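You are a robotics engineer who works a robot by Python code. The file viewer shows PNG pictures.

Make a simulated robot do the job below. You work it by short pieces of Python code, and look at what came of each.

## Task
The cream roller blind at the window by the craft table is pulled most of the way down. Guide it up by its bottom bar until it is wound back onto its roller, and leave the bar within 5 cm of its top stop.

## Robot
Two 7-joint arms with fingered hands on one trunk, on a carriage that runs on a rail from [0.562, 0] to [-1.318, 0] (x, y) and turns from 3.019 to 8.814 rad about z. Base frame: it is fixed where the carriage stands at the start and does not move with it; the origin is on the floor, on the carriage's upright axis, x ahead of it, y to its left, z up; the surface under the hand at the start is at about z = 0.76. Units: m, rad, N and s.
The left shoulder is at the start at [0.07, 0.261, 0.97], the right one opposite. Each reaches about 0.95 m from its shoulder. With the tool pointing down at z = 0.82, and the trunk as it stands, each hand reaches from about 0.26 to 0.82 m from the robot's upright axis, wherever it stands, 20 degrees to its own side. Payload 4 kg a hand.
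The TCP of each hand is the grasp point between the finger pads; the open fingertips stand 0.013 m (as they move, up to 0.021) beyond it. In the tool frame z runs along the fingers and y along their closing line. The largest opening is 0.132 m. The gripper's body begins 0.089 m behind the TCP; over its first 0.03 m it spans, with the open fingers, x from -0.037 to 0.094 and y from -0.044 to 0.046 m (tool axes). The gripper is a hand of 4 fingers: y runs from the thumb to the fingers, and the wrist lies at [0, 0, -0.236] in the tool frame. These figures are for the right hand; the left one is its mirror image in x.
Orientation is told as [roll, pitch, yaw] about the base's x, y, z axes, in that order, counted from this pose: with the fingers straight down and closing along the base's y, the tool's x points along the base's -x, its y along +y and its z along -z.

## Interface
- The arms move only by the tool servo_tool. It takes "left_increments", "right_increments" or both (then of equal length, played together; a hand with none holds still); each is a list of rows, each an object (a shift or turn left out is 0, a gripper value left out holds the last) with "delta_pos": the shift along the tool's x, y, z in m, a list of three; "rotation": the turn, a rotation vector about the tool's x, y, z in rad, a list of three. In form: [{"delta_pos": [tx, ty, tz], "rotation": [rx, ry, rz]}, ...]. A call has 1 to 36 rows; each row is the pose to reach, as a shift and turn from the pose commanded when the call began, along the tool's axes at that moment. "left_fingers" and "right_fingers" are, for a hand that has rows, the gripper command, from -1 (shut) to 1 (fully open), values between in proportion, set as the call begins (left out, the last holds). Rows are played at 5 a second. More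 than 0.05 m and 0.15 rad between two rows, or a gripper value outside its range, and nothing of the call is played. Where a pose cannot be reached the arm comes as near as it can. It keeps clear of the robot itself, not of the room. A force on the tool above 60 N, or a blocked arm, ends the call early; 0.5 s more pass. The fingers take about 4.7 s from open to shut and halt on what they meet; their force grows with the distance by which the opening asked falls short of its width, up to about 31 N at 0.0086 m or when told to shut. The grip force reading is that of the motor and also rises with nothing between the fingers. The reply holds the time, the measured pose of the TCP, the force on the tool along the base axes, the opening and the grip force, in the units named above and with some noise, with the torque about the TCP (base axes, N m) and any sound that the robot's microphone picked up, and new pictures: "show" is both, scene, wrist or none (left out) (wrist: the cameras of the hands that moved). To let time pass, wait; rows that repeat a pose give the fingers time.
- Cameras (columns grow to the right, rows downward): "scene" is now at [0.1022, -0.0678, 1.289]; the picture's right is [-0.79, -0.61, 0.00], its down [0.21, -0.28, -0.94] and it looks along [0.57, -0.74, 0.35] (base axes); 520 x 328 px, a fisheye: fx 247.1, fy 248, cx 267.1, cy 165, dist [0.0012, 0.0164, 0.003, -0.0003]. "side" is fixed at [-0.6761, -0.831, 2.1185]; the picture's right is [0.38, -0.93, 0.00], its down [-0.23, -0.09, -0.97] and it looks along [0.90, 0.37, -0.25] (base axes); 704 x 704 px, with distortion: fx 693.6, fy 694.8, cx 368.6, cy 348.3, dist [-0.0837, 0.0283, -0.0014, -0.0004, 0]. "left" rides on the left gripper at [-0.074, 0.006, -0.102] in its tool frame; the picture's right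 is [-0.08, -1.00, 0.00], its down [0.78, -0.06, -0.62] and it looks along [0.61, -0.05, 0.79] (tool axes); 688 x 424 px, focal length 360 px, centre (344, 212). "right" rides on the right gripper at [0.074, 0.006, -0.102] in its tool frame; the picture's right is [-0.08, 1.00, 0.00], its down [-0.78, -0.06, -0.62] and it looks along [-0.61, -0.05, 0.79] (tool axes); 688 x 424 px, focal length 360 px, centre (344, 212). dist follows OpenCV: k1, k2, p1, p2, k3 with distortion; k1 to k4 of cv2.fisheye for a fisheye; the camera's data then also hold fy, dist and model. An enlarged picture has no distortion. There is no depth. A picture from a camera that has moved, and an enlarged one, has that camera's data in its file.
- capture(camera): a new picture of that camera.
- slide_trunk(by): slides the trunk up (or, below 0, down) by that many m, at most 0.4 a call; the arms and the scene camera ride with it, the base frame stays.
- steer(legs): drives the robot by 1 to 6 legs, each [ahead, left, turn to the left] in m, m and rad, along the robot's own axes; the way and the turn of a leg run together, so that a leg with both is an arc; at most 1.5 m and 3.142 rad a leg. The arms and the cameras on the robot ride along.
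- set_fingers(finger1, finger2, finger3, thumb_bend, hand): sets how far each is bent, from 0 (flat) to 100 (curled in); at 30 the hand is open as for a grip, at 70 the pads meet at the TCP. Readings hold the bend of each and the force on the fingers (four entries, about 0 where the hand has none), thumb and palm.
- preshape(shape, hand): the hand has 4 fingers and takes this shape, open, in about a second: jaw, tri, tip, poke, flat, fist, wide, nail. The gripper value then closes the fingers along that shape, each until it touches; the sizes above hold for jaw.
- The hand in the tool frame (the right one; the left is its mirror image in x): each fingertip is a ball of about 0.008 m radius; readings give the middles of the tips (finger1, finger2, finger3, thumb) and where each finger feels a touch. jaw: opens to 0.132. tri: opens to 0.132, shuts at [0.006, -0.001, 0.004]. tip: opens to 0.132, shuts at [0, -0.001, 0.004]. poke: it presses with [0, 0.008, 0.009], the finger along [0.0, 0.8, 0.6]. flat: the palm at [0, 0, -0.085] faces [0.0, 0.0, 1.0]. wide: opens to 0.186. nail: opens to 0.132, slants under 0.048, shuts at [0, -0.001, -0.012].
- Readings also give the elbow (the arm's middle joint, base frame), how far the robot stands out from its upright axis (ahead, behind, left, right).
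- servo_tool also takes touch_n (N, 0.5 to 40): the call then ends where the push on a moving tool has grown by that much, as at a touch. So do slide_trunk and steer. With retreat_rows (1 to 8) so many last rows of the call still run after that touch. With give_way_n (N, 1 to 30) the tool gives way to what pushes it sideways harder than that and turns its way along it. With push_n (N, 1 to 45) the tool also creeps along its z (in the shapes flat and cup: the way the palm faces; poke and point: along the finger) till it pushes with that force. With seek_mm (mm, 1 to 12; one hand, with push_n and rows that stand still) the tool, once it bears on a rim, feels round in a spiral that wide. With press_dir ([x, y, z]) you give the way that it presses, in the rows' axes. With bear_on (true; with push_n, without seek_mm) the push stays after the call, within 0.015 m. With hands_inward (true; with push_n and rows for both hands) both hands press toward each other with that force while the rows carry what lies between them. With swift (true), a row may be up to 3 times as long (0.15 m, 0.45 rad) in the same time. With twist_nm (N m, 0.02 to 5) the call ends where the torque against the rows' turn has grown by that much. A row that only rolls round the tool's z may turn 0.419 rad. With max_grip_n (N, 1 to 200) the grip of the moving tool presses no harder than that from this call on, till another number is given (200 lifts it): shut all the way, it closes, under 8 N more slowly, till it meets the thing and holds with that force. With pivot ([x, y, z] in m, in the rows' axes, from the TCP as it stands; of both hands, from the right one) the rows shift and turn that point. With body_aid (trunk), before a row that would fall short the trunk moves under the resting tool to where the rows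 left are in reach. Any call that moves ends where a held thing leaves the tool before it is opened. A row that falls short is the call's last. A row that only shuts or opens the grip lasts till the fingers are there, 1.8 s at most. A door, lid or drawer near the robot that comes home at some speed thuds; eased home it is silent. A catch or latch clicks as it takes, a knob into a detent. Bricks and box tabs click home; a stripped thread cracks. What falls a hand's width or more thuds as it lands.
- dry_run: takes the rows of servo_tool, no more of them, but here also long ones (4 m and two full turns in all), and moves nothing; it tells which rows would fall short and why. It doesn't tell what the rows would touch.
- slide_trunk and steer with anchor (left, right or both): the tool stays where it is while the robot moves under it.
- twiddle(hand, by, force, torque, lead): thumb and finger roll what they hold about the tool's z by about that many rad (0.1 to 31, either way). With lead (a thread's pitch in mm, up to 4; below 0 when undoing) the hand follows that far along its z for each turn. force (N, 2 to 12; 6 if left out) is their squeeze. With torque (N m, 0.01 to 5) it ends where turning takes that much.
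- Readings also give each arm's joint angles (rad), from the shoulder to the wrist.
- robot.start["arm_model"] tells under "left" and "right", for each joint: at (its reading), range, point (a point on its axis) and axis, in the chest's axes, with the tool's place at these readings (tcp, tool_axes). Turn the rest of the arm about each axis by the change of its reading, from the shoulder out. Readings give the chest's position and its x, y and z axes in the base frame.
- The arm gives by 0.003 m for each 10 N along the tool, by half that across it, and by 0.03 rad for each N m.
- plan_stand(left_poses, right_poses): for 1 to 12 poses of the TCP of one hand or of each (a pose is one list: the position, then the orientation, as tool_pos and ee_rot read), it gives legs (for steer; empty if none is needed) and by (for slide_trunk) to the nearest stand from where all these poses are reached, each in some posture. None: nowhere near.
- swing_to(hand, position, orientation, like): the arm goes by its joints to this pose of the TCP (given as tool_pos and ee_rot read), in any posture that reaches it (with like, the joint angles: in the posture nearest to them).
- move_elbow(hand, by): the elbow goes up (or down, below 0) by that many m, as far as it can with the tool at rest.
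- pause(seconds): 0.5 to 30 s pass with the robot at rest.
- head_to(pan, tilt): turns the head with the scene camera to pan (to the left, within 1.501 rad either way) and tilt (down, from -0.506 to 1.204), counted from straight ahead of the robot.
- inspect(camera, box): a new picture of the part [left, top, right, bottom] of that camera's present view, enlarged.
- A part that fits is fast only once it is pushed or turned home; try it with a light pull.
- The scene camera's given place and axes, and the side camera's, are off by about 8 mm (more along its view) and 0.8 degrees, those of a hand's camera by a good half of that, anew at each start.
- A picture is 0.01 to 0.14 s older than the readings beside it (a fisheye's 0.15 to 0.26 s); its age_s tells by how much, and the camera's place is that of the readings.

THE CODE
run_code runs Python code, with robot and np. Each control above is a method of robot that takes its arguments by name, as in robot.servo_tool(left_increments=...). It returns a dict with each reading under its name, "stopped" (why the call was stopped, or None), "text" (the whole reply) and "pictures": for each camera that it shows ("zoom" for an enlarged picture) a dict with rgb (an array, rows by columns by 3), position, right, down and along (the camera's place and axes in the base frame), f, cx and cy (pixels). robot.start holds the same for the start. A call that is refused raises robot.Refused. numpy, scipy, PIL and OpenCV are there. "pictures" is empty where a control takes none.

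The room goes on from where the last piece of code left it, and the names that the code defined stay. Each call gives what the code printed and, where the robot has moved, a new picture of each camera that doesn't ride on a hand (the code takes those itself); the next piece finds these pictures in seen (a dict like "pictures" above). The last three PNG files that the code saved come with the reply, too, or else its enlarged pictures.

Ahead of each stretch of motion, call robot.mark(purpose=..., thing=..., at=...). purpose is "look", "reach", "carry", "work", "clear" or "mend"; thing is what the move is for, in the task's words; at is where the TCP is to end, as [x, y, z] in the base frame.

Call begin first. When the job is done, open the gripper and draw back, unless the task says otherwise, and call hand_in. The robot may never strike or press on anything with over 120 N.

Request:
begin()

```text
The code runs in /workdir/runs/start0.
time_s: 0.0
left_tool_pos: [0.4805, -0.0568, 1.137]
left_ee_rot: [0.001, 0.0, 0.0]
left_force: [-0.2, 0.9, 0.0]
left_torque: [-0.01, 0.01, 0.0]
left_finger_gap: 0.1318
left_grip_force: 0.1
left_shape: jaw
left_bend: [30.0, 30.0, 30.0, 30.0]
left_finger forces: [0.0, 0.0, 0.1, 0.1, 0.0, 0.0]
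left_fingertips: [[-0.0226, 0.0739, 0.0058], [0.0003, 0.0735, 0.0043], [0.0228, 0.0741, 0.0048], [-0.0006, -0.0757, 0.0043]]
left_joint angles: [2.307, -0.07, -1.621, 0.764, -0.953, 2.011, -0.614]
left_elbow: [0.3446, 0.2064, 1.2151]
right_tool_pos: [0.4117, -0.5144, 0.9862]
right_ee_rot: [0.002, 0.001, 0.002]
right_force: [0.0, 0.3, -0.1]
right_torque: [0.02, 0.02, 0.01]
right_finger_gap: 0.1317
right_grip_force: 0.0
right_shape: jaw
right_bend: [30.0, 30.0, 30.0, 30.0]
right_finger forces: [0.1, 0.0, 0.0, 0.1, 0.0, 0.0]
right_fingertips: [[0.0227, 0.0741, 0.0053], [-0.0002, 0.0733, 0.0047], [-0.0236, 0.074, 0.0055], [0.0001, -0.0751, 0.0043]]
right_joint angles: [0.08, 2.037, 0.337, 1.955, 2.168, -1.747, -1.07]
right_elbow: [0.0857, -0.5893, 1.1462]
trunk travel left (down, up): [-0.447, 0.493]
robot x, y, heading: [0.0009, -0.0022, -0.006]
stands out: [0.772, 1.528, 0.322, 0.672]
chest position: [0.0004, -0.001, 0.9703]
chest axes: [[1.0, 0.0, 0.0], [0.0, 1.0, 0.0], [0.0, 0.0, 1.0]]
head pan, tilt: [-0.915, -0.354]
at 0 s; pictures: scene, side
```

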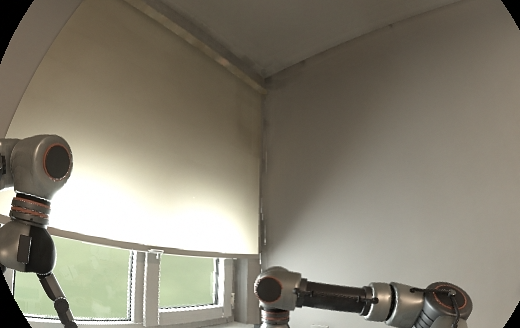

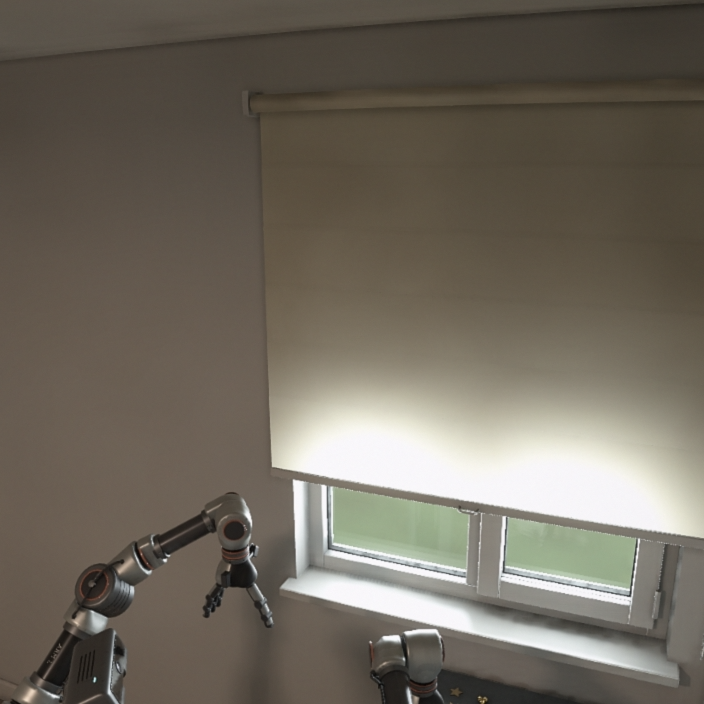

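```python
import numpy as np
from PIL import Image
print(robot.start.keys())
for k,p in robot.start['pictures'].items():
    print(k,{a:b for a,b in p.items() if a!='rgb'})
print(robot.start['arm_model'])
z1=robot.inspect(camera='side',box=[420,470,530,550])
z2=robot.inspect(camera='scene',box=[110,220,200,280])
z3=robot.inspect(camera='side',box=[225,70,335,150])
for z in (z1,z2,z3):
    print({a:b for a,b in z['pictures']['zoom'].items() if a!='rgb'}, z['pictures']['zoom']['rgb'].shape)
```

```text
dict_keys(['stopped', 'text', 'time_s', 'left_tool_pos', 'left_ee_rot', 'left_force', 'left_torque', 'left_finger_gap', 'left_grip_force', 'left_shape', 'left_bend', 'left_finger forces', 'left_fingertips', 'left_joint angles', 'left_elbow', 'right_tool_pos', 'right_ee_rot', 'right_force', 'right_torque', 'right_finger_gap', 'right_grip_force', 'right_shape', 'right_bend', 'right_finger forces', 'right_fingertips', 'right_joint angles', 'right_elbow', 'trunk travel left (down, up)', 'robot x, y, heading', 'stands out', 'chest position', 'chest axes', 'head pan, tilt', 'pictures', 'arm_model'])
scene {'position': array([ 0.1022, -0.0678,  1.289 ]), 'right': array([-0.7922, -0.6102,  0.    ]), 'down': array([ 0.2118, -0.275 , -0.9378]), 'along': array([ 0.5723, -0.743 ,  0.3471]), 'f': 247.1, 'cx': 267.1, 'cy': 165.0, 'fy': 248.0, 'dist': array([ 0.0012,  0.0164,  0.003 , -0.0003]), 'model': 'fisheye', 'age_s': 0.234}
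right {'position': array([ 0.3371, -0.5083,  1.0891]), 'right': array([ 7.840e-02,  9.969e-01, -2.000e-04]), 'down': array([ 0.7849, -0.0617,  0.6166]), 'along': array([ 0.6147, -0.0484, -0.7873]), 'f': 360.4, 'cx': 344.0, 'cy': 212.0, 'age_s': 0.128}
left {'position': array([ 0.5561, -0.0511,  1.2399]), 'right': array([ 0.078 , -0.997 ,  0.0021]), 'down': array([-0.785 , -0.0601,  0.6166]), 'along': array([-0.6147, -0.0497, -0.7872]), 'f': 360.4, 'cx': 344.0, 'cy': 212.0, 'age_s': 0.103}
side {'position': array([-0.6761, -0.831 ,  2.1185]), 'right': array([ 0.3775, -0.926 ,  0.    ]), 'down': array([-0.231 , -0.0942, -0.9684]), 'along': array([ 0.8967,  0.3656, -0.2495]), 'f': 693.6, 'cx': 368.6, 'cy': 348.3, 'fy': 694.8, 'dist': array([-0.0837,  0.0283, -0.0014, -0.0004,  0.    ]), 'model': 'radial', 'age_s': 0.108}
{'left': {'at': [2.30663, -0.06946, -1.62124, 0.76428, -0.9533, 2.00992, -0.61383], 'range': [[-1.15192, 2.96706], [-0.40143, 2.56563], [-2.56563, 2.56563], [0.03491, 2.51327], [-2.86234, 2.86234], [-2.00713, 2.00713], [-3.00197, 3.00197]], 'point': [[0.07, 0.1879, 0.0], [0.07, 0.261, 0.0], [0.1527, 0.2532, 0.0749], [0.345, 0.2039, 0.2469], [0.4165, 0.1467, 0.3083], [0.4808, -0.0568, 0.4038], [0.4808, -0.0568, 0.3488]], 'axis': [[0.0, -1.0, 0.0], [-0.6712, 0.0, 0.7412], [-0.7394, 0.0695, -0.6696], [0.673, 0.0503, -0.7379], [-0.5216, 0.7397, -0.4253], [0.8173, 0.5762, -0.0001], [0.0, 0.0001, 1.0]], 'slides': [False, False, False, False, False, False, False], 'tcp': [0.4808, -0.0568, 0.1675], 'tool_axes': [[-1.0, -0.0002, 0.0], [-0.0002, 1.0, -0.0001], [0.0, -0.0001, -1.0]]}, 'right': {'at': [0.08081, 2.0368, 0.33667, 1.95512, 2.16857, -1.74707, -1.07006], 'range': [[-1.15192, 2.96706], [-0.40143, 2.56563], [-2.56563, 2.56563], [0.03491, 2.51327], [-2.86234,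 2.86234], [-2.00713, 2.00713], [-3.00197, 3.00197]], 'point': [[0.07, -0.188, 0.0], [0.07, -0.2611, 0.0], [0.066, -0.3609, 0.0501], [0.0852, -0.5893, 0.1785], [0.1863, -0.5635, 0.2144], [0.4114, -0.5141, 0.2538], [0.4114, -0.5141, 0.1988]], 'axis': [[0.0, -1.0, 0.0], [-0.9967, 0.0, -0.0807], [-0.0363, -0.8934, 0.4478], [-0.3974, 0.4241, 0.8138], [0.8636, 0.4726, 0.1754], [0.4801, -0.8772, 0.0], [0.0001, 0.0001, -1.0]], 'slides': [False, False, False, False, False, False, False], 'tcp': [0.4114, -0.5141, 0.0174], 'tool_axes': [[-1.0, 0.0, -0.0001], [0.0, 1.0, 0.0001], [0.0001, 0.0001, -1.0]]}}
{'position': array([-0.6761, -0.831 ,  2.1185]), 'right': array([ 0.3775, -0.926 ,  0.    ]), 'down': array([-0.231 , -0.0942, -0.9684]), 'along': array([ 0.8967,  0.3656, -0.2495]), 'f': 4366.8, 'cx': -325.1, 'cy': -674.3, 'age_s': 0.108} (704, 704, 3)
{'position': array([ 0.1022, -0.0678,  1.289 ]), 'right': array([-0.7922, -0.6102,  0.    ]), 'down': array([ 0.2118, -0.275 , -0.9378]), 'along': array([ 0.5723, -0.743 ,  0.3471]), 'f': 1003.7, 'cx': 803.9, 'cy': -149.4, 'age_s': 0.234} (520, 520, 3)
{'position': array([-0.6761, -0.831 ,  2.1185]), 'right': array([ 0.3775, -0.926 ,  0.    ]), 'down': array([-0.231 , -0.0942, -0.9684]), 'along': array([ 0.8967,  0.3656, -0.2495]), 'f': 4359.9, 'cx': 916.0, 'cy': 1863.5, 'age_s': 0.108} (704, 704, 3)
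at 0 s; pictures: 002_zoom.png, 003_zoom.png, 004_zoom.png
```

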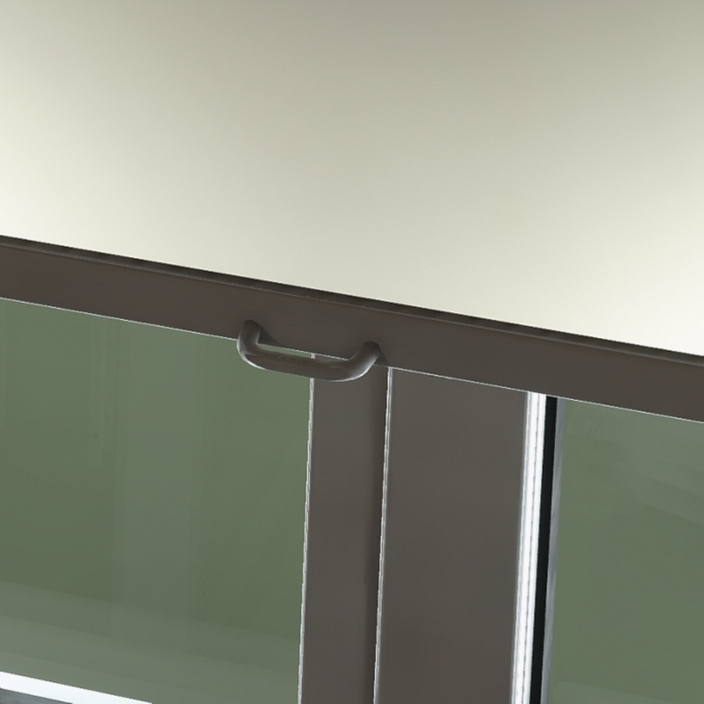

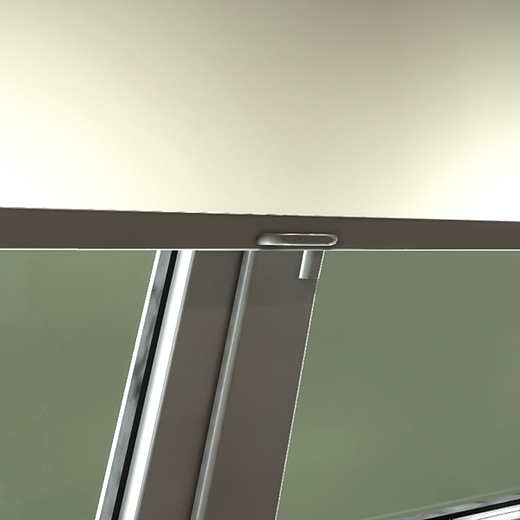

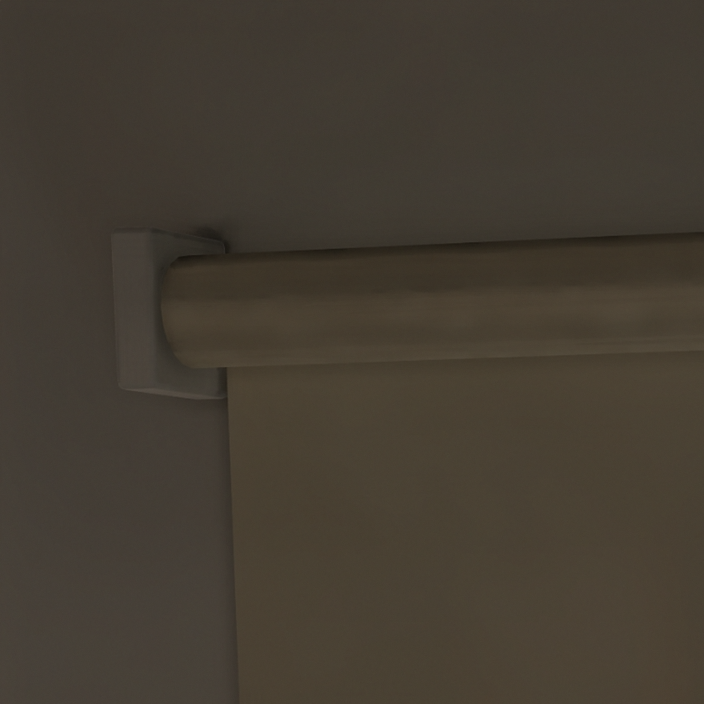

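```python
import cv2
def ray(p,u,v):
    fx=p['f']; fy=p.get('fy',fx)
    if 'dist' in p and p.get('model') in('fisheye','radial'):
        K=np.array([[fx,0,p['cx']],[0,fy,p['cy']],[0,0,1.]])
        pt=np.array([[[u,v]]],float)
        if p['model']=='fisheye': x,y=cv2.fisheye.undistortPoints(pt,K,np.array(p['dist'],float).reshape(4,1))[0,0]
        else: x,y=cv2.undistortPoints(pt,K,np.array(p['dist'],float))[0,0]
    else: x,y=(u-p['cx'])/fx,(v-p['cy'])/fy
    d=np.array(p['right'])*x+np.array(p['down'])*y+np.array(p['along'])
    return np.array(p['position'],float),d/np.linalg.norm(d)
def tri(*rs):
    A=np.zeros((3,3));b=np.zeros(3)
    for o,d in rs:
        M=np.eye(3)-np.outer(d,d);A+=M;b+=M@o
    X=np.linalg.solve(A,b)
    return X,[float(np.linalg.norm(np.cross(X-o,d))) for o,d in rs]
def onx(r,x):
    o,d=r;return o+d*(x-o[0])/d[0]
def proj(p,X):
    d=np.array(X)-p['position'];c=np.array([d@p['right'],d@p['down'],d@p['along']])
    fx=p['f']; fy=p.get('fy',fx)
    K=np.array([[fx,0,p['cx']],[0,fy,p['cy']],[0,0,1.]])
    if p.get('model')=='fisheye': return cv2.fisheye.projectPoints(c.reshape(1,1,3),np.zeros(3),np.zeros(3),K,np.array(p['dist'],float))[0].ravel()
    if p.get('model')=='radial': return cv2.projectPoints(c.reshape(1,1,3),np.zeros(3),np.zeros(3),K,np.array(p['dist'],float))[0].ravel()
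    return np.array([p['cx']+fx*c[0]/c[2],p['cy']+fy*c[1]/c[2]])
np.set_printoptions(precision=4,suppress=True)
a=z1['pictures']['zoom'];b=z2['pictures']['zoom'];c=z3['pictures']['zoom']
print('left foot',tri(ray(a,252,330),ray(b,265,239)))
print('right foot',tri(ray(a,371,351),ray(b,325,240)))
print('front mid',tri(ray(a,297,367),ray(b,305,240)))
S=robot.start['pictures']
z4=robot.inspect(camera='side',box=[250,440,340,620])
z5=robot.inspect(camera='scene',box=[215,220,300,328])
z6=robot.inspect(camera='scene',box=[205,40,295,130])
```

```text
left foot (array([ 0.8929, -0.4452,  1.2828]), [0.006861055948286582, 0.006861055948286544])
right foot (array([ 0.8965, -0.4929,  1.2814]), [0.006632179197256923, 0.006632179197256993])
front mid (array([ 0.8758, -0.4674,  1.2808]), [0.00526864144978707, 0.005268641449787249])
at 0 s; pictures: 005_zoom.png, 006_zoom.png, 007_zoom.png
```

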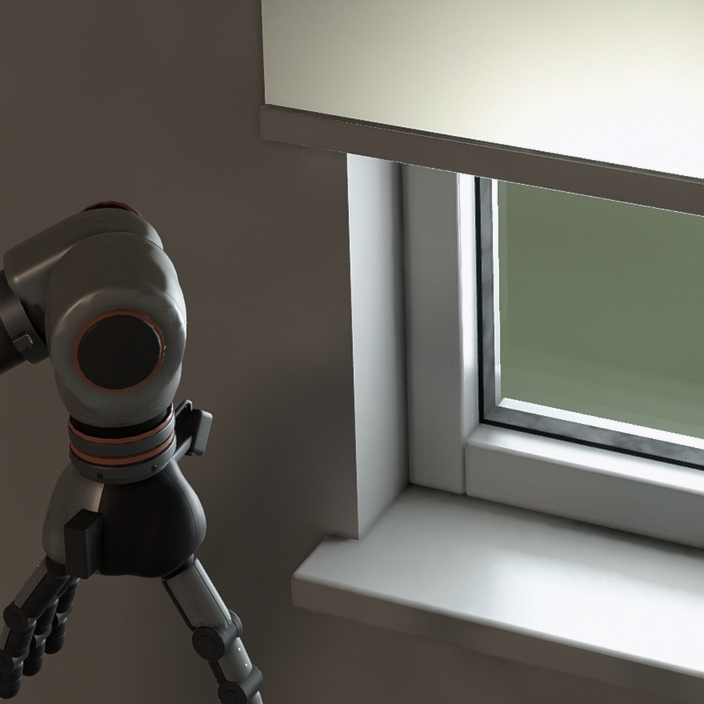

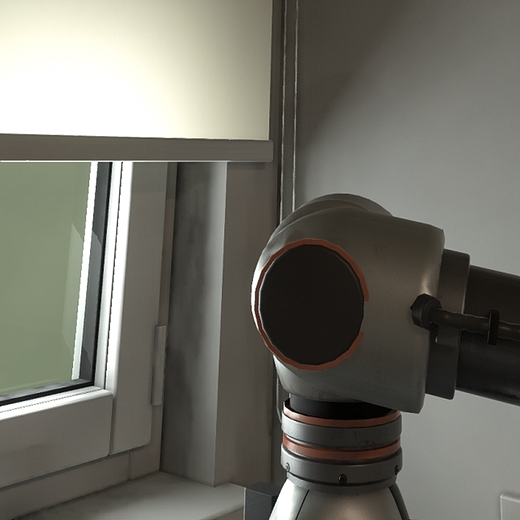

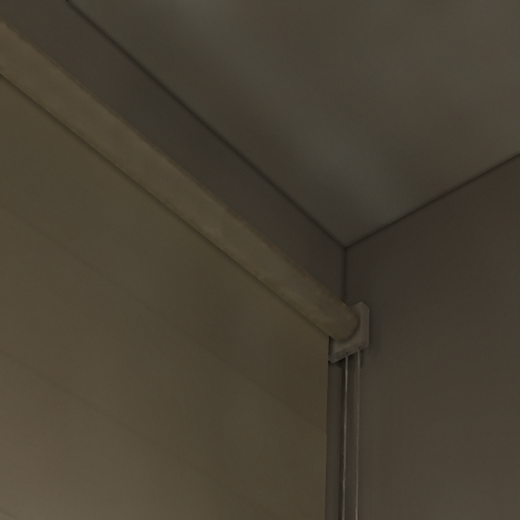

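```python
d4,d5,d6=[z['pictures']['zoom'] for z in (z4,z5,z6)]
def onz(r,z):
    o,d=r;return o+d*(z-o[2])/d[2]
X=0.895
print('bar top/bot mid',onx(ray(a,310,296),X),onx(ray(a,310,351),X), 'top back',onx(ray(a,310,289),X+0.005))
print('bar left end top/bot',onx(ray(d4,261,107),X),onx(ray(d4,261,139),X))
print('bar right (side)',onx(ray(a,703,364),X),onx(ray(a,703,421),X))
print('bar left (side)',onx(ray(a,0,243),X),onx(ray(a,0,297),X))
print('bar right end scene',onx(ray(d5,272,141),X),onx(ray(d5,272,162),X))
print('bar mid scene',onx(ray(b,297,215),X),onx(ray(b,297,250),X))
for x in (0.87,0.88,0.9):
    print('roller left top/bot',onx(ray(c,200,255),x),onx(ray(c,200,367),x), onx(ray(c,700,234),x),onx(ray(c,700,350),x))
    print('roller scene',onx(ray(d6,0,20),x),onx(ray(d6,0,75),x),onx(ray(d6,345,322),x))
print('side roller right',onx(ray(S['side'],700,80),0.88),onx(ray(S['side'],700,102),0.88))
print('bracket',onx(ray(c,225,241),0.93),onx(ray(c,225,399),0.93))
for x in (0.92,0.94):print('sill wall corner',onx(ray(d4,358,538),x))
for k in ('left','right'):
    Image.fromarray(S[k]['rgb']).save(f'{k}0.png')
z7=robot.inspect(camera='side',box=[400,500,704,704])
Image.fromarray(z7['pictures']['zoom']['rgb']).save('z7.png')
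```

```text
bar top/bot mid [ 0.895  -0.4645  1.3076] [ 0.895  -0.4654  1.2836] top back [ 0.9    -0.4633  1.308 ]
bar left end top/bot [0.895  0.1088 1.3036] [0.895  0.1099 1.2778]
bar right (side) [ 0.895  -0.6197  1.3086] [ 0.895  -0.6211  1.2845]
bar left (side) [ 0.895  -0.3346  1.3064] [ 0.895  -0.3351  1.2822]
bar right end scene [ 0.895  -1.0323  1.2819] [ 0.895  -1.0327  1.2576]
bar mid scene [ 0.895  -0.4718  1.294 ] [ 0.895  -0.4761  1.2694]
roller left top/bot [0.87   0.0974 2.2996] [0.87   0.0994 2.2587] [ 0.87   -0.1148  2.2988] [ 0.87   -0.1143  2.2584]
roller scene [ 0.87   -0.534   2.2526] [ 0.87   -0.5412  2.1933] [ 0.87   -1.0411  2.2278]
roller left top/bot [0.88   0.1035 2.3008] [0.88   0.1054 2.2596] [ 0.88   -0.1102  2.2999] [ 0.88   -0.1097  2.2593]
roller scene [ 0.88   -0.5401  2.2651] [ 0.88   -0.5474  2.2051] [ 0.88   -1.0538  2.2401]
roller left top/bot [0.9    0.1155 2.3031] [0.9    0.1174 2.2614] [ 0.9    -0.1009  2.3023] [ 0.9    -0.1004  2.2611]
roller scene [ 0.9    -0.5522  2.2902] [ 0.9    -0.5597  2.2286] [ 0.9    -1.0791  2.2645]
side roller right [ 0.88   -0.9005  2.2971] [ 0.88   -0.9042  2.2555]
bracket [0.93   0.1217 2.3115] [0.93   0.1245 2.2516]
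sill wall corner [0.92   0.0522 0.9434]
sill wall corner [0.94   0.0633 0.9286]
at 0 s; pictures: left0.png, right0.png, z7.png
```

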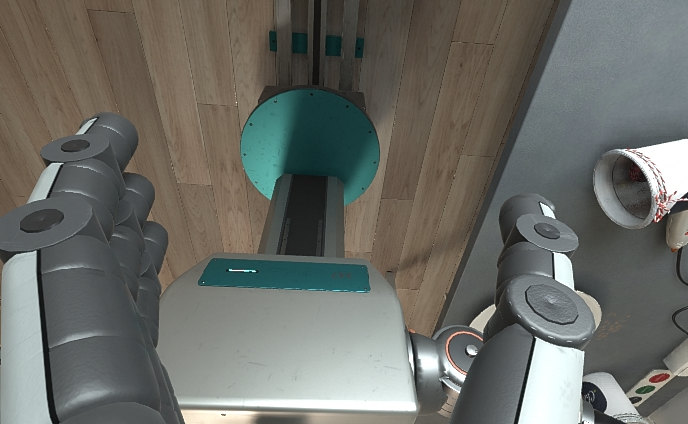

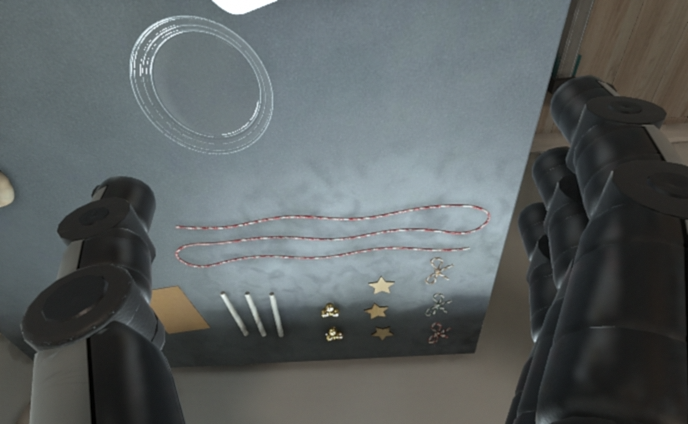

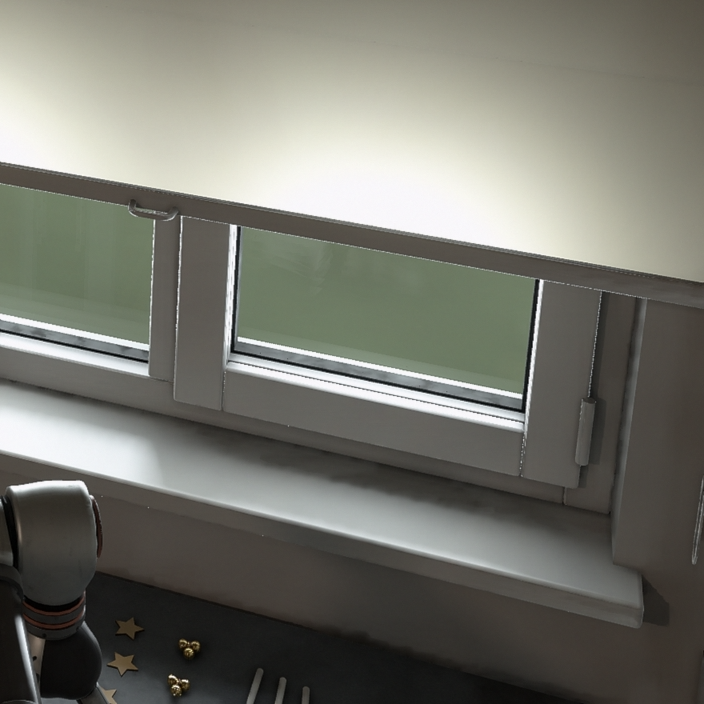

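```python
from scipy.spatial.transform import Rotation as Rot
from scipy.optimize import least_squares
AM=robot.start['arm_model']
def fk(side,q):
    m=AM[side];R=np.eye(3);t=np.zeros(3);pts=[]
    for i in range(7):
        p=np.array(m['point'][i]);ax=np.array(m['axis'][i]);ax=ax/np.linalg.norm(ax)
        pts.append(R@p+t)
        Ri=Rot.from_rotvec(ax*(q[i]-m['at'][i])).as_matrix()
        t=t+R@(p-Ri@p);R=R@Ri
    return R@np.array(m['tcp'])+t,R@np.array(m['tool_axes']).T,np.array(pts)
print('table edge',onz(ray(S['right'],570,0),0.76),onz(ray(S['right'],476,352),0.76),onz(ray(S['right'],170,366),0.76))
print('table edge L',onz(ray(S['left'],570,0),0.76),onz(ray(S['left'],440,325),0.76))
for q4 in (0.035,0.2,0.4,0.6,0.8,2.0,2.3,2.5):
    p,R,pts=fk('right',[0,0,0,q4,0,0,0]);print(q4,np.linalg.norm(pts[5]-pts[1]))
print(fk('right',[0,0,0,0,0,0,0]))
R0=np.diag([-1.,1,-1])
def R_of(rpy): return Rot.from_euler('xyz',rpy).as_matrix()@R0
def rpy_of(R): return Rot.from_matrix(R@R0.T).as_euler('xyz')
st=robot.start
from PIL import ImageDraw
z8=robot.inspect(camera='side',box=[180,520,300,640]);d8=z8['pictures']['zoom']
im=Image.fromarray(np.clip(d8['rgb']*1.8,0,255).astype(np.uint8));dr=ImageDraw.Draw(im)
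for t in st['left_fingertips']:
    P=np.array(st['left_tool_pos'])+R_of(st['left_ee_rot'])@np.array(t);u,v=proj(d8,P);dr.ellipse([u-3,v-3,u+3,v+3],outline='red');print(u,v)
im.save('tips.png')
def Rgrip(pitch,thumb_top=True,yaw=0):
    z=np.array([np.cos(pitch),0,np.sin(pitch)]);up=np.array([-np.sin(pitch),0,np.cos(pitch)])
    y=-up if thumb_top else up
    R=np.column_stack([np.cross(y,z),y,z])
    return Rot.from_rotvec(up*yaw).as_matrix()@R
for pit in (20,30,40,50):
  for tt in (True,False):
    r=list(rpy_of(Rgrip(np.radians(pit),tt)))
    o=robot.plan_stand(right_poses=[[0.875,-0.467,2.22]+r,[0.875,-0.467,1.78]+r])
    print(pit,tt,o['text'] if o else o)
```

```text
table edge [ 0.3949 -0.3329  0.76  ] [ 0.9068 -0.3324  0.76  ] [ 0.9103 -0.8577  0.76  ]
table edge L [ 0.5126 -0.3183  0.76  ] [-0.1234 -0.3213  0.76  ]
0.035 0.7070254702212416
0.2 0.7087813357574412
0.4 0.7045238280606074
0.6 0.6933126492316253
0.8 0.6752640719080755
2.0 0.43881598963875285
2.3 0.3524910395000249
2.5 0.2912375277918844
(array([ 0.07  , -0.3258, -0.9395]), array([[ 0.0001,  1.    ,  0.0001],
       [ 1.    , -0.0001,  0.0001],
       [ 0.0001,  0.0001, -1.    ]]), array([[ 0.07  , -0.188 ,  0.    ],
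       [ 0.07  , -0.2611,  0.    ],
       [ 0.0701, -0.2612, -0.1117],
       [ 0.1013, -0.2612, -0.3726],
       [ 0.07  , -0.2611, -0.4784],
       [ 0.07  , -0.3258, -0.7031],
       [ 0.07  , -0.3258, -0.7581]]))
265.0519112737136 488.8256973361847
233.88804339869705 517.6387388821511
200.6502154153161 550.3837989444366
555.46953403696 605.116985588651
20 True legs: None
by: None
20 False legs: None
by: None
30 True legs: None
by: None
30 False legs: None
by: None
40 True legs: None
by: None
40 False legs: None
by: None
50 True legs: None
by: None
50 False legs: None
by: None
at 0 s; pictures: scene, side, tips.png
```

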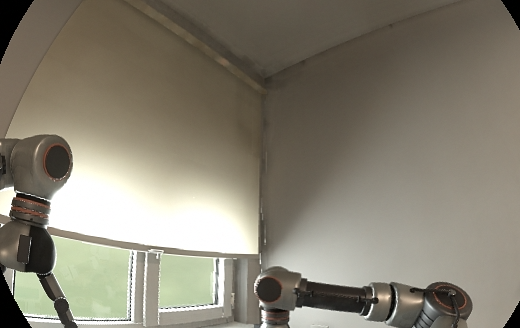

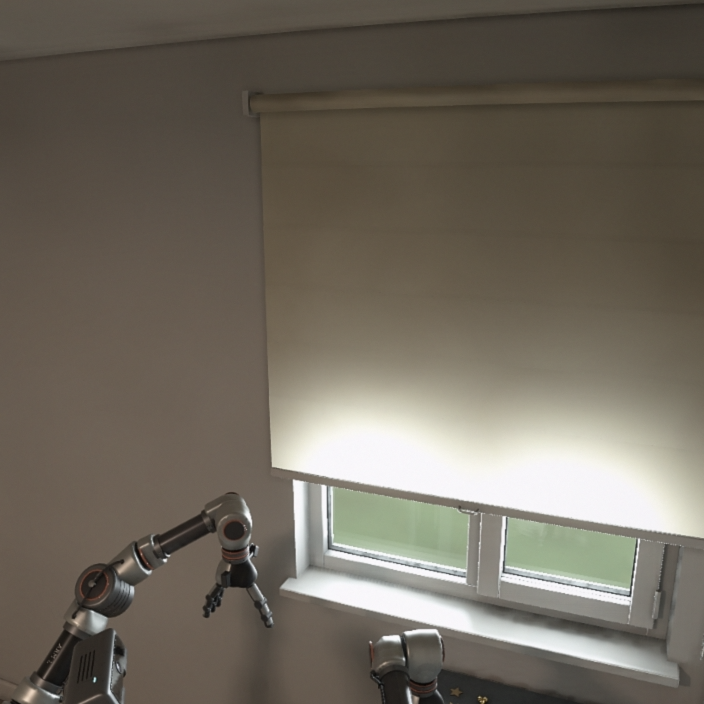

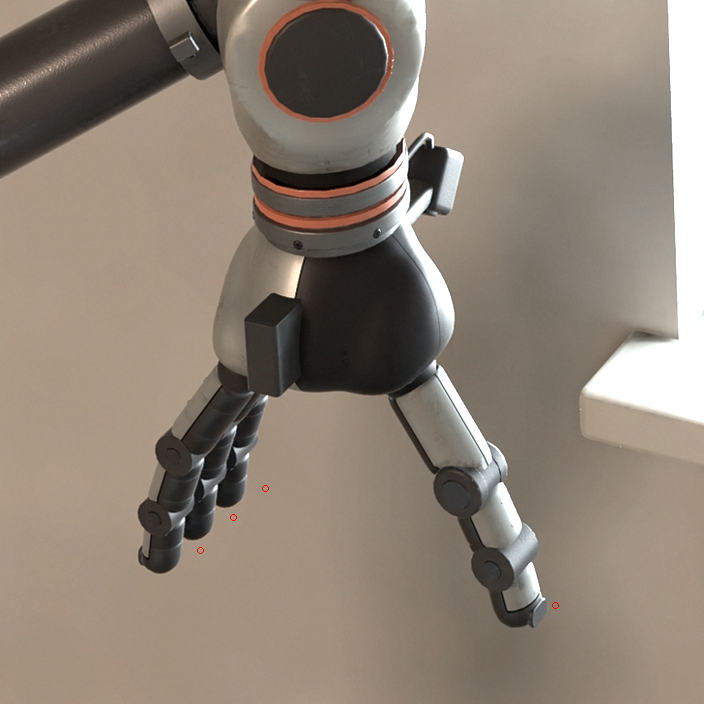

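```python
import time
t0=time.time()
for pit in (30,45,60,75):
  for z in (2.05,2.15,2.2,2.24):
    r=list(rpy_of(Rgrip(np.radians(pit),True)))
    o=robot.plan_stand(right_poses=[[0.875,-0.467,z]+r])
    print(pit,z,o['text'].replace('\n',' '))
print(time.time()-t0)
def fixcam(p,ang):
    p=dict(p);Rm=Rot.from_rotvec(np.array(p['down'])*ang).as_matrix()
    for k in('right','down','along'):p[k]=Rm@p[k]
    return p
ang=0.0088
print(proj(fixcam(d8,ang),np.array(st['left_tool_pos'])+R_of(st['left_ee_rot'])@np.array(st['left_fingertips'][2])))
a2=fixcam(a,ang)
print('left foot',tri(ray(a2,252,330),ray(b,265,239)))
print('right foot',tri(ray(a2,371,351),ray(b,325,240)))
print('front mid',tri(ray(a2,297,367),ray(b,305,240)))
```

```text
30 2.05 legs: [[0.5252, -0.0001, 0.0]] by: 0.4
30 2.15 legs: None by: None
30 2.2 legs: None by: None
30 2.24 legs: None by: None
45 2.05 legs: [[0.5252, -0.0001, 0.0]] by: 0.4
45 2.15 legs: [[0.5592, -0.0001, 0.0]] by: 0.4
45 2.2 legs: None by: None
45 2.24 legs: None by: None
60 2.05 legs: [[0.45, -0.0001, 0.0]] by: 0.4
60 2.15 legs: [[0.5592, -0.0001, 0.0]] by: 0.4
60 2.2 legs: [[0.5592, -0.0001, 0.0]] by: 0.4
60 2.24 legs: None by: None
75 2.05 legs: [[0.4502, -0.0001, 0.0]] by: 0.4
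75 2.15 legs: [[0.5592, -0.0001, 0.0]] by: 0.4
75 2.2 legs: [[0.5592, -0.0001, 0.0]] by: 0.4
75 2.24 legs: None by: None
6.7711873054504395
[164.4407 553.4939]
left foot (array([ 0.9096, -0.4556,  1.2799]), [0.003424867372395465, 0.003424867372395674])
right foot (array([ 0.9126, -0.5038,  1.2785]), [0.0033531873990643355, 0.0033531873990643476])
front mid (array([ 0.8918, -0.478 ,  1.278 ]), [0.001971350523236919, 0.001971350523237647])
at 0 s; pictures: scene, side
```

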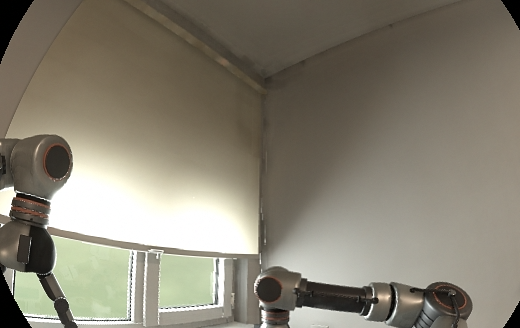

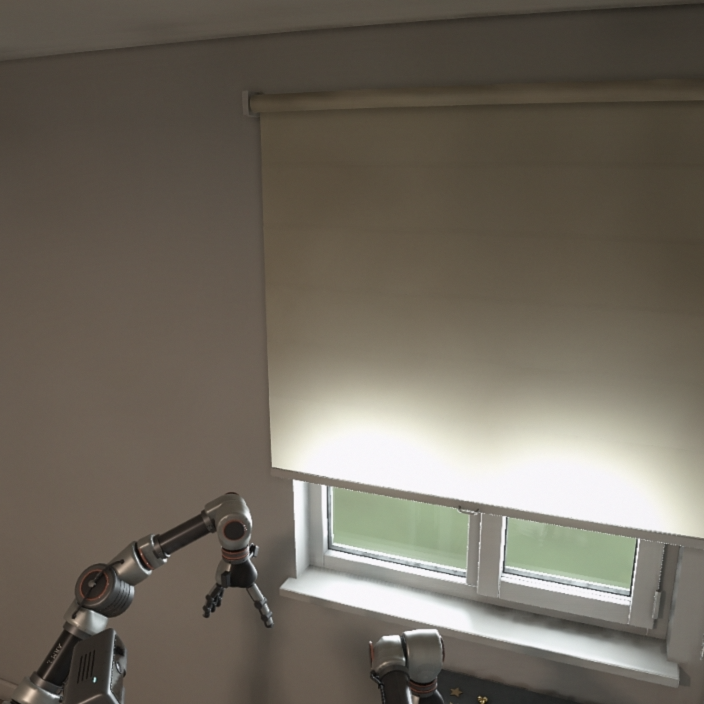

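```python
from scipy.spatial.transform import Slerp
def pose(o,h): return np.array(o[h+'_tool_pos'],float),R_of(o[h+'_ee_rot'])
def rows_from(p0,Ra,poses):
    return [{'delta_pos':[float(v) for v in Ra.T@(p-p0)],'rotation':[float(v) for v in Rot.from_matrix(Ra.T@R).as_rotvec()]} for p,R in poses]
def ease(n,k=0.25):
    t=(np.arange(n)+0.5)/n;v=np.minimum(1,np.minimum(t,1-t)/k);v=np.sin(v*np.pi/2);s=np.cumsum(v);return s/s[-1]
def path(p0,Ra,p1,Rb,n,via=None,k=0.25):
    rv=Rot.from_matrix(Ra.T@Rb).as_rotvec();p1=np.array(p1,float)
    c=(p0+p1)/2 if via is None else np.array(via,float)
    return [((1-s)**2*p0+2*s*(1-s)*c+s*s*p1,Ra@Rot.from_rotvec(rv*s).as_matrix()) for s in ease(n,k)]
pr,Rr=pose(st,'right');pl,Rl=pose(st,'left')
cx=0.47
for tt in (True,False):
    Rg=Rgrip(np.radians(25),tt)
    G=np.array([0.89-cx,-0.475,1.279])
    P=path(pr,Rr,G-0.05*Rg[:,2],Rg,22)
    P+=[(G,Rg)]+[(G+[0,0,h],Rgrip(np.radians(25+10*h/0.48),tt)) for h in np.linspace(0.04,0.48,12)]
    o=robot.dry_run(right_increments=rows_from(pr,Rr,P));print(tt,o['text'])
PL=path(pl,Rl,[0.25,0.53,1.05],Rot.from_euler('z',1.2).as_matrix()@Rl,22,via=[0.47,0.3,1.1])
print(robot.dry_run(left_increments=rows_from(pl,Rl,PL))['text'])
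def ik(side,p,R,q0,w=0.03):
    lo,hi=np.array(AM[side]['range']).T
    def f(q):
        pp,RR,_=fk(side,q);return np.r_[(pp-p)*10,Rot.from_matrix(R.T@RR).as_rotvec()*2,w*(q-q0)]
    r=least_squares(f,np.clip(q0,lo+1e-3,hi-1e-3),bounds=(lo,hi));return r.x,np.linalg.norm(r.fun[:6])
for tt in (True,False):
    Rg=Rgrip(np.radians(25),tt);q=np.array(st['right_joint angles'])
    P=path(pr,Rr,G-0.05*Rg[:,2],Rg,22)+[(G,Rg)]+[(G+[0,0,h],Rgrip(np.radians(25+10*h/0.48),tt)) for h in np.linspace(0.04,0.48,12)]
    for i,(p,R) in enumerate(P):
        q,e=ik('right',p-[0,0,0.97],R,q)
        if i%3==1:print(tt,i,q.round(2),round(e,3),fk('right',q)[2][3]+[0,0,.97])
```

```text
True right hand would fall short: row 11, 12, 13, 14, 15, 16, 17, 18, 19, 20, 21, 22, 23, 24, 35 (row 11: joint 4 at its end (1 is at the shoulder); short by 0.012 m and 0.105 rad; another posture of the arm reaches the last pose; with body_aid the robot looks for a place from which the rows are in reach)
right fingertips at the last pose, as now bent (base frame): [[0.465, -0.496, 1.702], [0.466, -0.473, 1.702], [0.466, -0.45, 1.702], [0.379, -0.473, 1.824]]
False right hand would fall short: row 21, 22, 24, 25, 26, 27, 28, 29, 30, 31, 32, 33, 34, 35 (row 21: joint 2, 4, 5 at its end (1 is at the shoulder); short by 0.006 m and 0.035 rad; another posture of the arm reaches the last pose; with body_aid the robot looks for a place from which the rows are in reach)
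right fingertips at the last pose, as now bent (base frame): [[0.381, -0.45, 1.823], [0.381, -0.473, 1.823], [0.38, -0.496, 1.823], [0.465, -0.473, 1.701]]
left hand would fall short: row 16, 17, 18, 19, 20, 21, 22 (row 16: joint 1, 6 at its end (1 is at the shoulder); short by 0.031 m and 0.07 rad; another posture of the arm reaches the last pose; with body_aid the robot looks for a place from which the rows are in reach)
left fingertips at the last pose, as now bent (base frame): [[0.19, 0.578, 1.045], [0.181, 0.557, 1.045], [0.173, 0.535, 1.045], [0.321, 0.502, 1.046]]
True 1 [ 0.12  2.03  0.34  2.    2.13 -1.74 -1.07] 0.0 [ 0.0784 -0.5904  1.1468]
True 4 [ 0.29  2.    0.34  2.19  1.94 -1.73 -1.09] 0.0 [ 0.0517 -0.5958  1.1358]
True 7 [ 0.47  1.92  0.34  2.39  1.69 -1.74 -1.16] 0.0 [ 0.0343 -0.6083  1.1042]
True 10 [ 0.51  1.73  0.48  2.51  1.43 -1.83 -1.35] 0.083 [ 0.0595 -0.627   1.0463]
True 13 [ 0.11  1.57  1.01  2.51  1.25 -1.76 -1.69] 0.325 [ 0.0835 -0.6336  0.9997]
True 16 [ 1.19  0.91  0.31  2.51  0.89 -2.01 -2.39] 0.379 [ 0.2866 -0.5612  0.9166]
True 19 [ 1.34  0.52  0.51  2.51  0.78 -2.01 -2.94] 0.259 [ 0.3837 -0.4591  0.9234]
True 22 [ 1.25  0.46  0.41  2.49  0.63 -1.79 -3.  ] 0.0 [ 0.3903 -0.4383  0.8939]
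True 25 [ 1.57  0.53  0.18  2.21  0.56 -1.73 -2.96] 0.0 [ 0.389  -0.4538  0.9998]
True 28 [ 1.88  0.52 -0.01  1.86  0.5  -1.6  -2.99] 0.0 [ 0.3693 -0.4452  1.0979]
True 31 [ 2.2   0.52 -0.25  1.41  0.53 -1.37 -3.  ] 0.0 [ 0.3171 -0.4395  1.1866]
True 34 [ 2.72  0.51 -1.01  0.7   1.   -0.89 -3.  ] 0.004 [ 0.1933 -0.4183  1.286 ]
False 1 [ 0.14  2.    0.33  1.95  2.18 -1.74 -1.04] 0.0 [ 0.077  -0.5954  1.1372]
False 4 [ 0.44  1.83  0.26  1.95  2.19 -1.74 -0.87] 0.0 [ 0.0534 -0.619   1.077 ]
False 7 [ 0.67  1.4   0.5   2.02  2.04 -1.94 -0.5 ] 0.0 [ 0.1207 -0.631   0.95  ]
False 10 [ 0.68  1.21  0.75  2.14  1.92 -1.89 -0.25] 0.0 [ 0.158  -0.6173  0.8978]
False 13 [ 0.7   1.07  0.86  2.3   1.72 -1.75 -0.03] 0.0 [ 0.187  -0.5998  0.8633]
False 16 [ 0.73  0.97  0.83  2.48  1.4  -1.57  0.22] 0.0 [ 0.2134 -0.5813  0.8407]
False 19 [ 1.33  0.51  0.59  2.51  0.9  -2.01  0.13] 0.17 [ 0.384  -0.4576  0.9189]
False 22 [ 1.31  0.39  0.43  2.48  0.59 -1.85  0.06] 0.0 [ 0.4059 -0.4138  0.9093]
False 25 [ 1.6   0.45  0.22  2.2   0.51 -1.78  0.1 ] 0.0 [ 0.4012 -0.4298  1.0108]
False 28 [ 1.89  0.45  0.04  1.85  0.45 -1.63  0.09] 0.0 [ 0.3774 -0.4256  1.1052]
False 31 [ 2.2   0.41 -0.11  1.39  0.42 -1.42  0.03] 0.0 [ 0.3294 -0.4068  1.1965]
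False 34 [ 2.66  0.31 -0.31  0.56  0.49 -1.01 -0.12] 0.001 [ 0.2097 -0.3647  1.301 ]
at 0 s; pictures: scene, side
```

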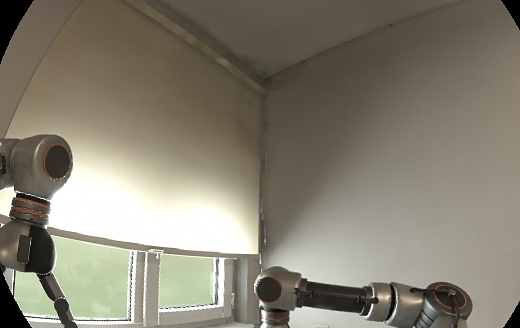

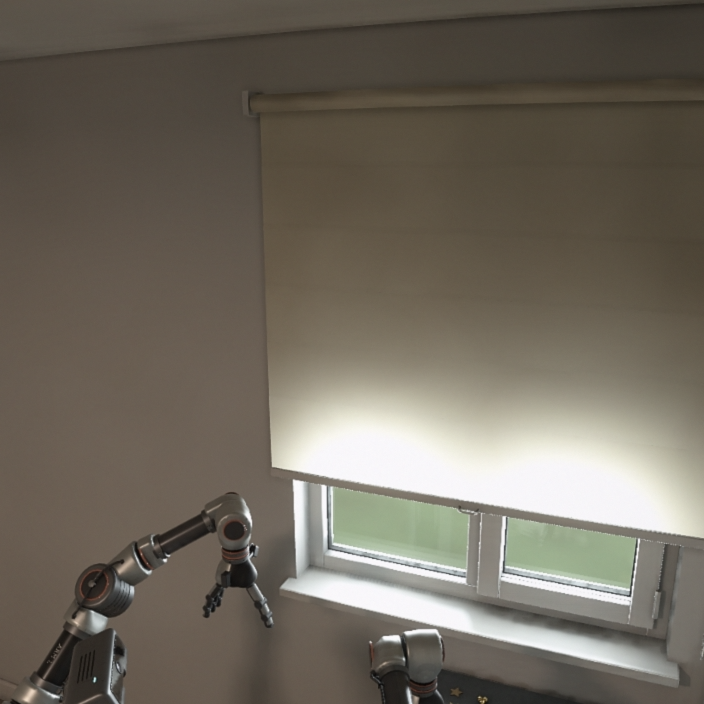

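```python
rng=np.random.default_rng(0)
def chestify(p,R,cx,th,zc):
    Rc=Rot.from_euler('z',th).as_matrix();return Rc.T@(np.array(p)-[cx,0,zc]),Rc.T@R
def world(p,cx,th,zc): return Rot.from_euler('z',th).as_matrix()@p+[cx,0,zc]
def rod(ax,a):
    K=np.array([[0,-ax[2],ax[1]],[ax[2],0,-ax[0]],[-ax[1],ax[0],0]]);return np.eye(3)+np.sin(a)*K+(1-np.cos(a))*K@K
MM={s:(np.array(AM[s]['point']),np.array(AM[s]['axis'])/np.linalg.norm(AM[s]['axis'],axis=1)[:,None],np.array(AM[s]['at']),np.array(AM[s]['tcp']),np.array(AM[s]['tool_axes']).T,np.array(AM[s]['range']).T) for s in AM}
def fkj(side,q):
    P,A,at,tcp,TA,_=MM[side];R=np.eye(3);t=np.zeros(3);pts=np.zeros((7,3));axs=np.zeros((7,3))
    for i in range(7):
        pts[i]=R@P[i]+t;axs[i]=R@A[i];Ri=rod(A[i],q[i]-at[i]);t=t+R@(P[i]-Ri@P[i]);R=R@Ri
    p=R@tcp+t
    return p,R@TA,pts,np.vstack([np.cross(axs,p-pts).T,axs.T])
def ik2(side,p,R,q0,n=60):
    lo,hi=MM[side][5];q=np.array(q0,float)
    for _ in range(n):
        pp,RR,pts,J=fkj(side,q);e=np.r_[p-pp,0.3*Rot.from_matrix(R@RR.T).as_rotvec()];J=J.copy();J[3:]*=0.3
        if np.linalg.norm(e)<2e-4:break
        dq=J.T@np.linalg.solve(J@J.T+2e-4*np.eye(6),e)
        blk=((q<=lo+1e-6)&(dq<0))|((q>=hi-1e-6)&(dq>0))
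        if blk.any():
            J[:,blk]=0;dq=J.T@np.linalg.solve(J@J.T+2e-4*np.eye(6),e)
        q=np.clip(q+dq*min(1,0.4/max(1e-9,abs(dq).max())),lo,hi)
    return q,np.linalg.norm(e)
def sols(side,p,R,n=80):
    lo,hi=MM[side][5];out=[]
    for _ in range(n):
        q,e=ik2(side,p,R,rng.uniform(lo,hi),35)
        if e<1e-3 and all(abs(q-o).max()>0.45 for o in out):out.append(q)
    return sorted(out,key=lambda q:(q[5]>0,q[0]))
lo,hi=MM['right'][5]
t0=time.time()
for cx,z,zc,pit in ((0.42,1.279,0.97,20),(0.47,1.279,0.97,20),(0.42,2.23,1.463,40),(0.47,2.23,1.463,33)):
    print('---',cx,z,pit)
    p,R=chestify([0.888,-0.475,z],Rgrip(np.radians(pit),True),cx,0,zc)
    for q in sols('right',p,R):
        print(q.round(2),'margin',round(np.minimum(q-lo,hi-q).min(),2),'elbow',world(fkj('right',q)[2][3],cx,0,zc).round(2))
print(time.time()-t0)
```

```text
--- 0.42 1.279 20
[-1.14  1.44  1.83  2.38  0.52 -0.74 -1.94] margin 0.01 elbow [ 0.47 -0.63  0.97]
[ 0.18  1.4   0.65  2.39  0.63 -0.9  -2.15] margin 0.12 elbow [ 0.52 -0.63  0.93]
[ 0.73  2.38 -0.55  2.13 -0.78 -0.38 -0.13] margin 0.19 elbow [ 0.34 -0.53  1.18]
[ 1.03  2.   -0.6   2.29  0.07 -0.46 -1.29] margin 0.22 elbow [ 0.39 -0.61  1.06]
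[ 1.23  0.47  0.32  2.38  0.57 -1.74 -3.  ] margin 0.0 elbow [ 0.81 -0.44  0.89]
[ 1.44  0.18  0.44  2.35  0.37 -1.94  2.95] margin 0.05 elbow [ 0.85 -0.34  0.95]
[ 2.11  1.7  -1.41  2.38  0.53 -0.75 -1.96] margin 0.14 elbow [ 0.47 -0.63  0.97]
[ 2.15 -0.34  1.06  2.2  -0.4  -1.98  1.92] margin 0.03 elbow [ 0.78 -0.16  1.18]
[ 2.91 -0.31  1.83  2.12 -0.87 -1.52  1.24] margin 0.06 elbow [ 0.58 -0.18  1.32]
[ 2.93  1.7  -2.15  2.39  0.6  -0.84 -2.08] margin 0.04 elbow [ 0.5  -0.63  0.94]
[-1.14  1.47  2.12  2.09 -2.05  0.73  0.68] margin 0.01 elbow [ 0.47 -0.63  0.98]
[-0.56  1.48  1.58  2.09 -2.05  0.77  0.63] margin 0.42 elbow [ 0.49 -0.63  0.97]
[ 0.29  1.42  0.8   2.09 -2.06  0.87  0.54] margin 0.42 elbow [ 0.52 -0.63  0.94]
[ 1.07  0.81  0.51  2.11 -2.23  1.44  0.09] margin 0.4 elbow [ 0.72 -0.54  0.88]
[ 1.55  0.06  0.92  2.21 -2.78  1.99 -0.73] margin 0.01 elbow [ 0.86 -0.31  0.98]
[ 1.68  1.7  -0.73  2.09 -2.06  0.69  0.72] margin 0.42 elbow [ 0.46 -0.63  0.99]
[ 2.16 -0.36  1.47  2.34  2.84  1.98 -1.6 ] margin 0.02 elbow [ 0.79 -0.16  1.17]
[ 2.29  1.67 -1.29  2.09 -2.05  0.75  0.65] margin 0.42 elbow [ 0.48 -0.63  0.97]
[ 2.84 -0.36  2.06  2.39  2.5   1.61 -2.18] margin 0.04 elbow [ 0.61 -0.16  1.31]
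[ 2.97  1.68 -1.92  2.09 -2.05  0.81  0.6 ] margin 0.0 elbow [ 0.5  -0.63  0.96]
--- 0.47 1.279 20
[-0.97  1.35  1.81  2.47  0.71 -0.8  -2.05] margin 0.04 elbow [ 0.49 -0.63  0.95]
[-0.12  1.36  1.09  2.48  0.78 -0.96 -2.21] margin 0.03 elbow [ 0.55 -0.63  0.92]
[ 0.83  2.57 -0.62  2.16 -1.11 -0.36  0.31] margin 0.0 elbow [ 0.33 -0.48  1.19]
[ 1.09  2.25 -0.7   2.3  -0.26 -0.3  -0.82] margin 0.21 elbow [ 0.36 -0.56  1.09]
[ 1.29  0.53  0.38  2.47  0.68 -1.87 -2.93] margin 0.04 elbow [ 0.85 -0.46  0.91]
[ 1.54  1.92 -0.87  2.45  0.53 -0.6  -1.78] margin 0.07 elbow [ 0.43 -0.62  0.99]
[ 2.41 -0.35  1.19  2.22 -0.65 -2.01  1.69] margin 0.0 elbow [ 0.77 -0.16  1.24]
[ 2.91 -0.33  1.69  2.18 -0.95 -1.64  1.29] margin 0.05 elbow [ 0.63 -0.17  1.32]
[ 2.96  1.78 -2.01  2.48  0.78 -0.95 -2.2 ] margin 0.01 elbow [ 0.54 -0.63  0.92]
[-1.15  1.37  2.21  2.15 -1.92  0.75  0.62] margin 0.0 elbow [ 0.49 -0.63  0.97]
[-0.24  1.4   1.42  2.15 -1.94  0.91  0.53] margin 0.36 elbow [ 0.54 -0.63  0.94]
[ 0.45  1.31  0.85  2.15 -1.97  1.08  0.43] margin 0.36 elbow [ 0.59 -0.63  0.91]
[ 0.92  2.46 -0.29  2.29 -2.86  0.3   2.15] margin 0.0 elbow [ 0.33 -0.5   1.17]
[ 0.99  2.35 -0.31  2.22 -2.47  0.26  1.65] margin 0.22 elbow [ 0.34 -0.53  1.13]
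[ 1.01  0.97  0.59  2.17 -2.1   1.45  0.2 ] margin 0.35 elbow [ 0.72 -0.58  0.89]
[ 1.19  2.11 -0.39  2.16 -2.01  0.38  1.  ] margin 0.36 elbow [ 0.38 -0.59  1.06]
[ 1.43  0.39  0.76  2.22 -2.47  1.99 -0.32] margin 0.02 elbow [ 0.88 -0.42  0.94]
[ 1.96  1.78 -0.9   2.15 -1.92  0.74  0.63] margin 0.36 elbow [ 0.48 -0.63  0.97]
[ 2.45 -0.38  1.59  2.46  2.56  2.   -1.85] margin 0.01 elbow [ 0.77 -0.15  1.24]
[ 2.97  1.75 -1.78  2.15 -1.94  0.92  0.52] margin 0.0 elbow [ 0.54 -0.63  0.93]
--- 0.42 2.23 40
[-0.62  2.57  2.23  0.89  0.84 -0.78 -2.89] margin 0.0 elbow [ 0.66 -0.44  1.74]
[-0.32  2.46  1.41  0.94  1.19 -0.49 -2.58] margin 0.11 elbow [ 0.59 -0.47  1.75]
[-0.04  2.57  0.69  0.96  1.52 -0.19 -2.37] margin 0.0 elbow [ 0.53 -0.45  1.78]
[ 2.46  0.22  0.06  0.75  0.25 -0.97  2.9 ] margin 0.1 elbow [ 0.69 -0.34  1.76]
[ 2.47  0.5  -0.67  0.87  0.71 -0.85 -3.  ] margin 0.0 elbow [ 0.68 -0.42  1.74]
[ 2.64  0.65 -1.26  0.92  1.   -0.66 -2.75] margin 0.25 elbow [ 0.63 -0.46  1.74]
[ 2.81  0.    1.36  0.52 -0.76 -0.81  2.4 ] margin 0.16 elbow [ 0.61 -0.29  1.82]
[ 2.92  0.03  1.84  0.47 -1.19 -0.69  2.32] margin 0.04 elbow [ 0.58 -0.3   1.82]
[ 2.97  0.66 -2.08  0.96  1.34 -0.35 -2.47] margin 0.0 elbow [ 0.56 -0.47  1.77]
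[-0.53  2.57  2.3   0.47 -1.92  0.69 -0.32] margin 0.0 elbow [ 0.64 -0.44  1.75]
[-0.38  2.52  1.64  0.46 -1.35  0.54 -0.31] margin 0.05 elbow [ 0.61 -0.45  1.76]
[-0.22  2.52  0.98  0.53 -0.7   0.39 -0.42] margin 0.04 elbow [ 0.58 -0.46  1.77]
[-0.1   2.57  0.54  0.67 -0.08  0.26 -0.69] margin 0.0 elbow [ 0.55 -0.45  1.78]
[ 2.46  0.31  0.35  0.62 -2.86  0.93 -0.58] margin 0.0 elbow [ 0.69 -0.39  1.75]
[ 2.5   0.47 -0.2   0.53 -2.44  0.82 -0.42] margin 0.42 elbow [ 0.67 -0.42  1.75]
[ 2.58  0.05  1.17  0.77  2.81  0.97 -0.97] margin 0.05 elbow [ 0.68 -0.31  1.78]
[ 2.8   0.63 -1.69  0.47 -1.18  0.5  -0.33] margin 0.16 elbow [ 0.6  -0.45  1.76]
--- 0.47 2.23 33
[-0.49  2.57  2.19  0.88  0.93 -0.99 -2.93] margin 0.0 elbow [ 0.68 -0.44  1.76]
[ 0.04  2.57  0.84  0.92  1.85 -0.49 -2.78] margin 0.0 elbow [ 0.55 -0.44  1.79]
[ 2.58  0.24  0.    0.71  0.23 -1.17  2.95] margin 0.05 elbow [ 0.71 -0.35  1.79]
[ 2.6   0.52 -0.75  0.85  0.81 -1.05 -3.  ] margin 0.0 elbow [ 0.69 -0.43  1.76]
[ 2.8   0.03  0.95  0.51 -0.59 -1.04  2.62] margin 0.16 elbow [ 0.65 -0.3   1.82]
[ 2.9   0.67 -1.62  0.92  1.33 -0.76 -2.77] margin 0.06 elbow [ 0.61 -0.47  1.77]
[ 2.95  0.03  1.57  0.43 -1.16 -0.9   2.54] margin 0.02 elbow [ 0.61 -0.3   1.83]
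[-0.37  2.57  2.17  0.43 -1.9   0.88 -0.27] margin 0.0 elbow [ 0.64 -0.44  1.77]
[-0.25  2.54  1.58  0.42 -1.39  0.77 -0.27] margin 0.03 elbow [ 0.62 -0.45  1.78]
[-0.09  2.56  0.84  0.49 -0.69  0.61 -0.34] margin 0.01 elbow [ 0.59 -0.45  1.78]
[ 2.61  0.44 -0.06  0.53 -2.66  1.07 -0.39] margin 0.2 elbow [ 0.68 -0.42  1.77]
[ 2.67  0.07  1.08  0.77  2.67  1.15 -0.82] margin 0.19 elbow [ 0.69 -0.32  1.8 ]
[ 2.7   0.54 -0.61  0.46 -2.21  0.96 -0.3 ] margin 0.27 elbow [ 0.66 -0.44  1.77]
[ 2.8   0.59 -1.13  0.42 -1.77  0.85 -0.27] margin 0.17 elbow [ 0.64 -0.44  1.77]
[ 2.9   0.6  -1.59  0.42 -1.36  0.76 -0.27] margin 0.07 elbow [ 0.62 -0.45  1.78]
[ 2.9  -0.03  1.71  0.88  2.19  0.98 -1.1 ] margin 0.06 elbow [ 0.63 -0.28  1.82]
1.4622955322265625
at 0 s; pictures: none, as the robot has not moved
```

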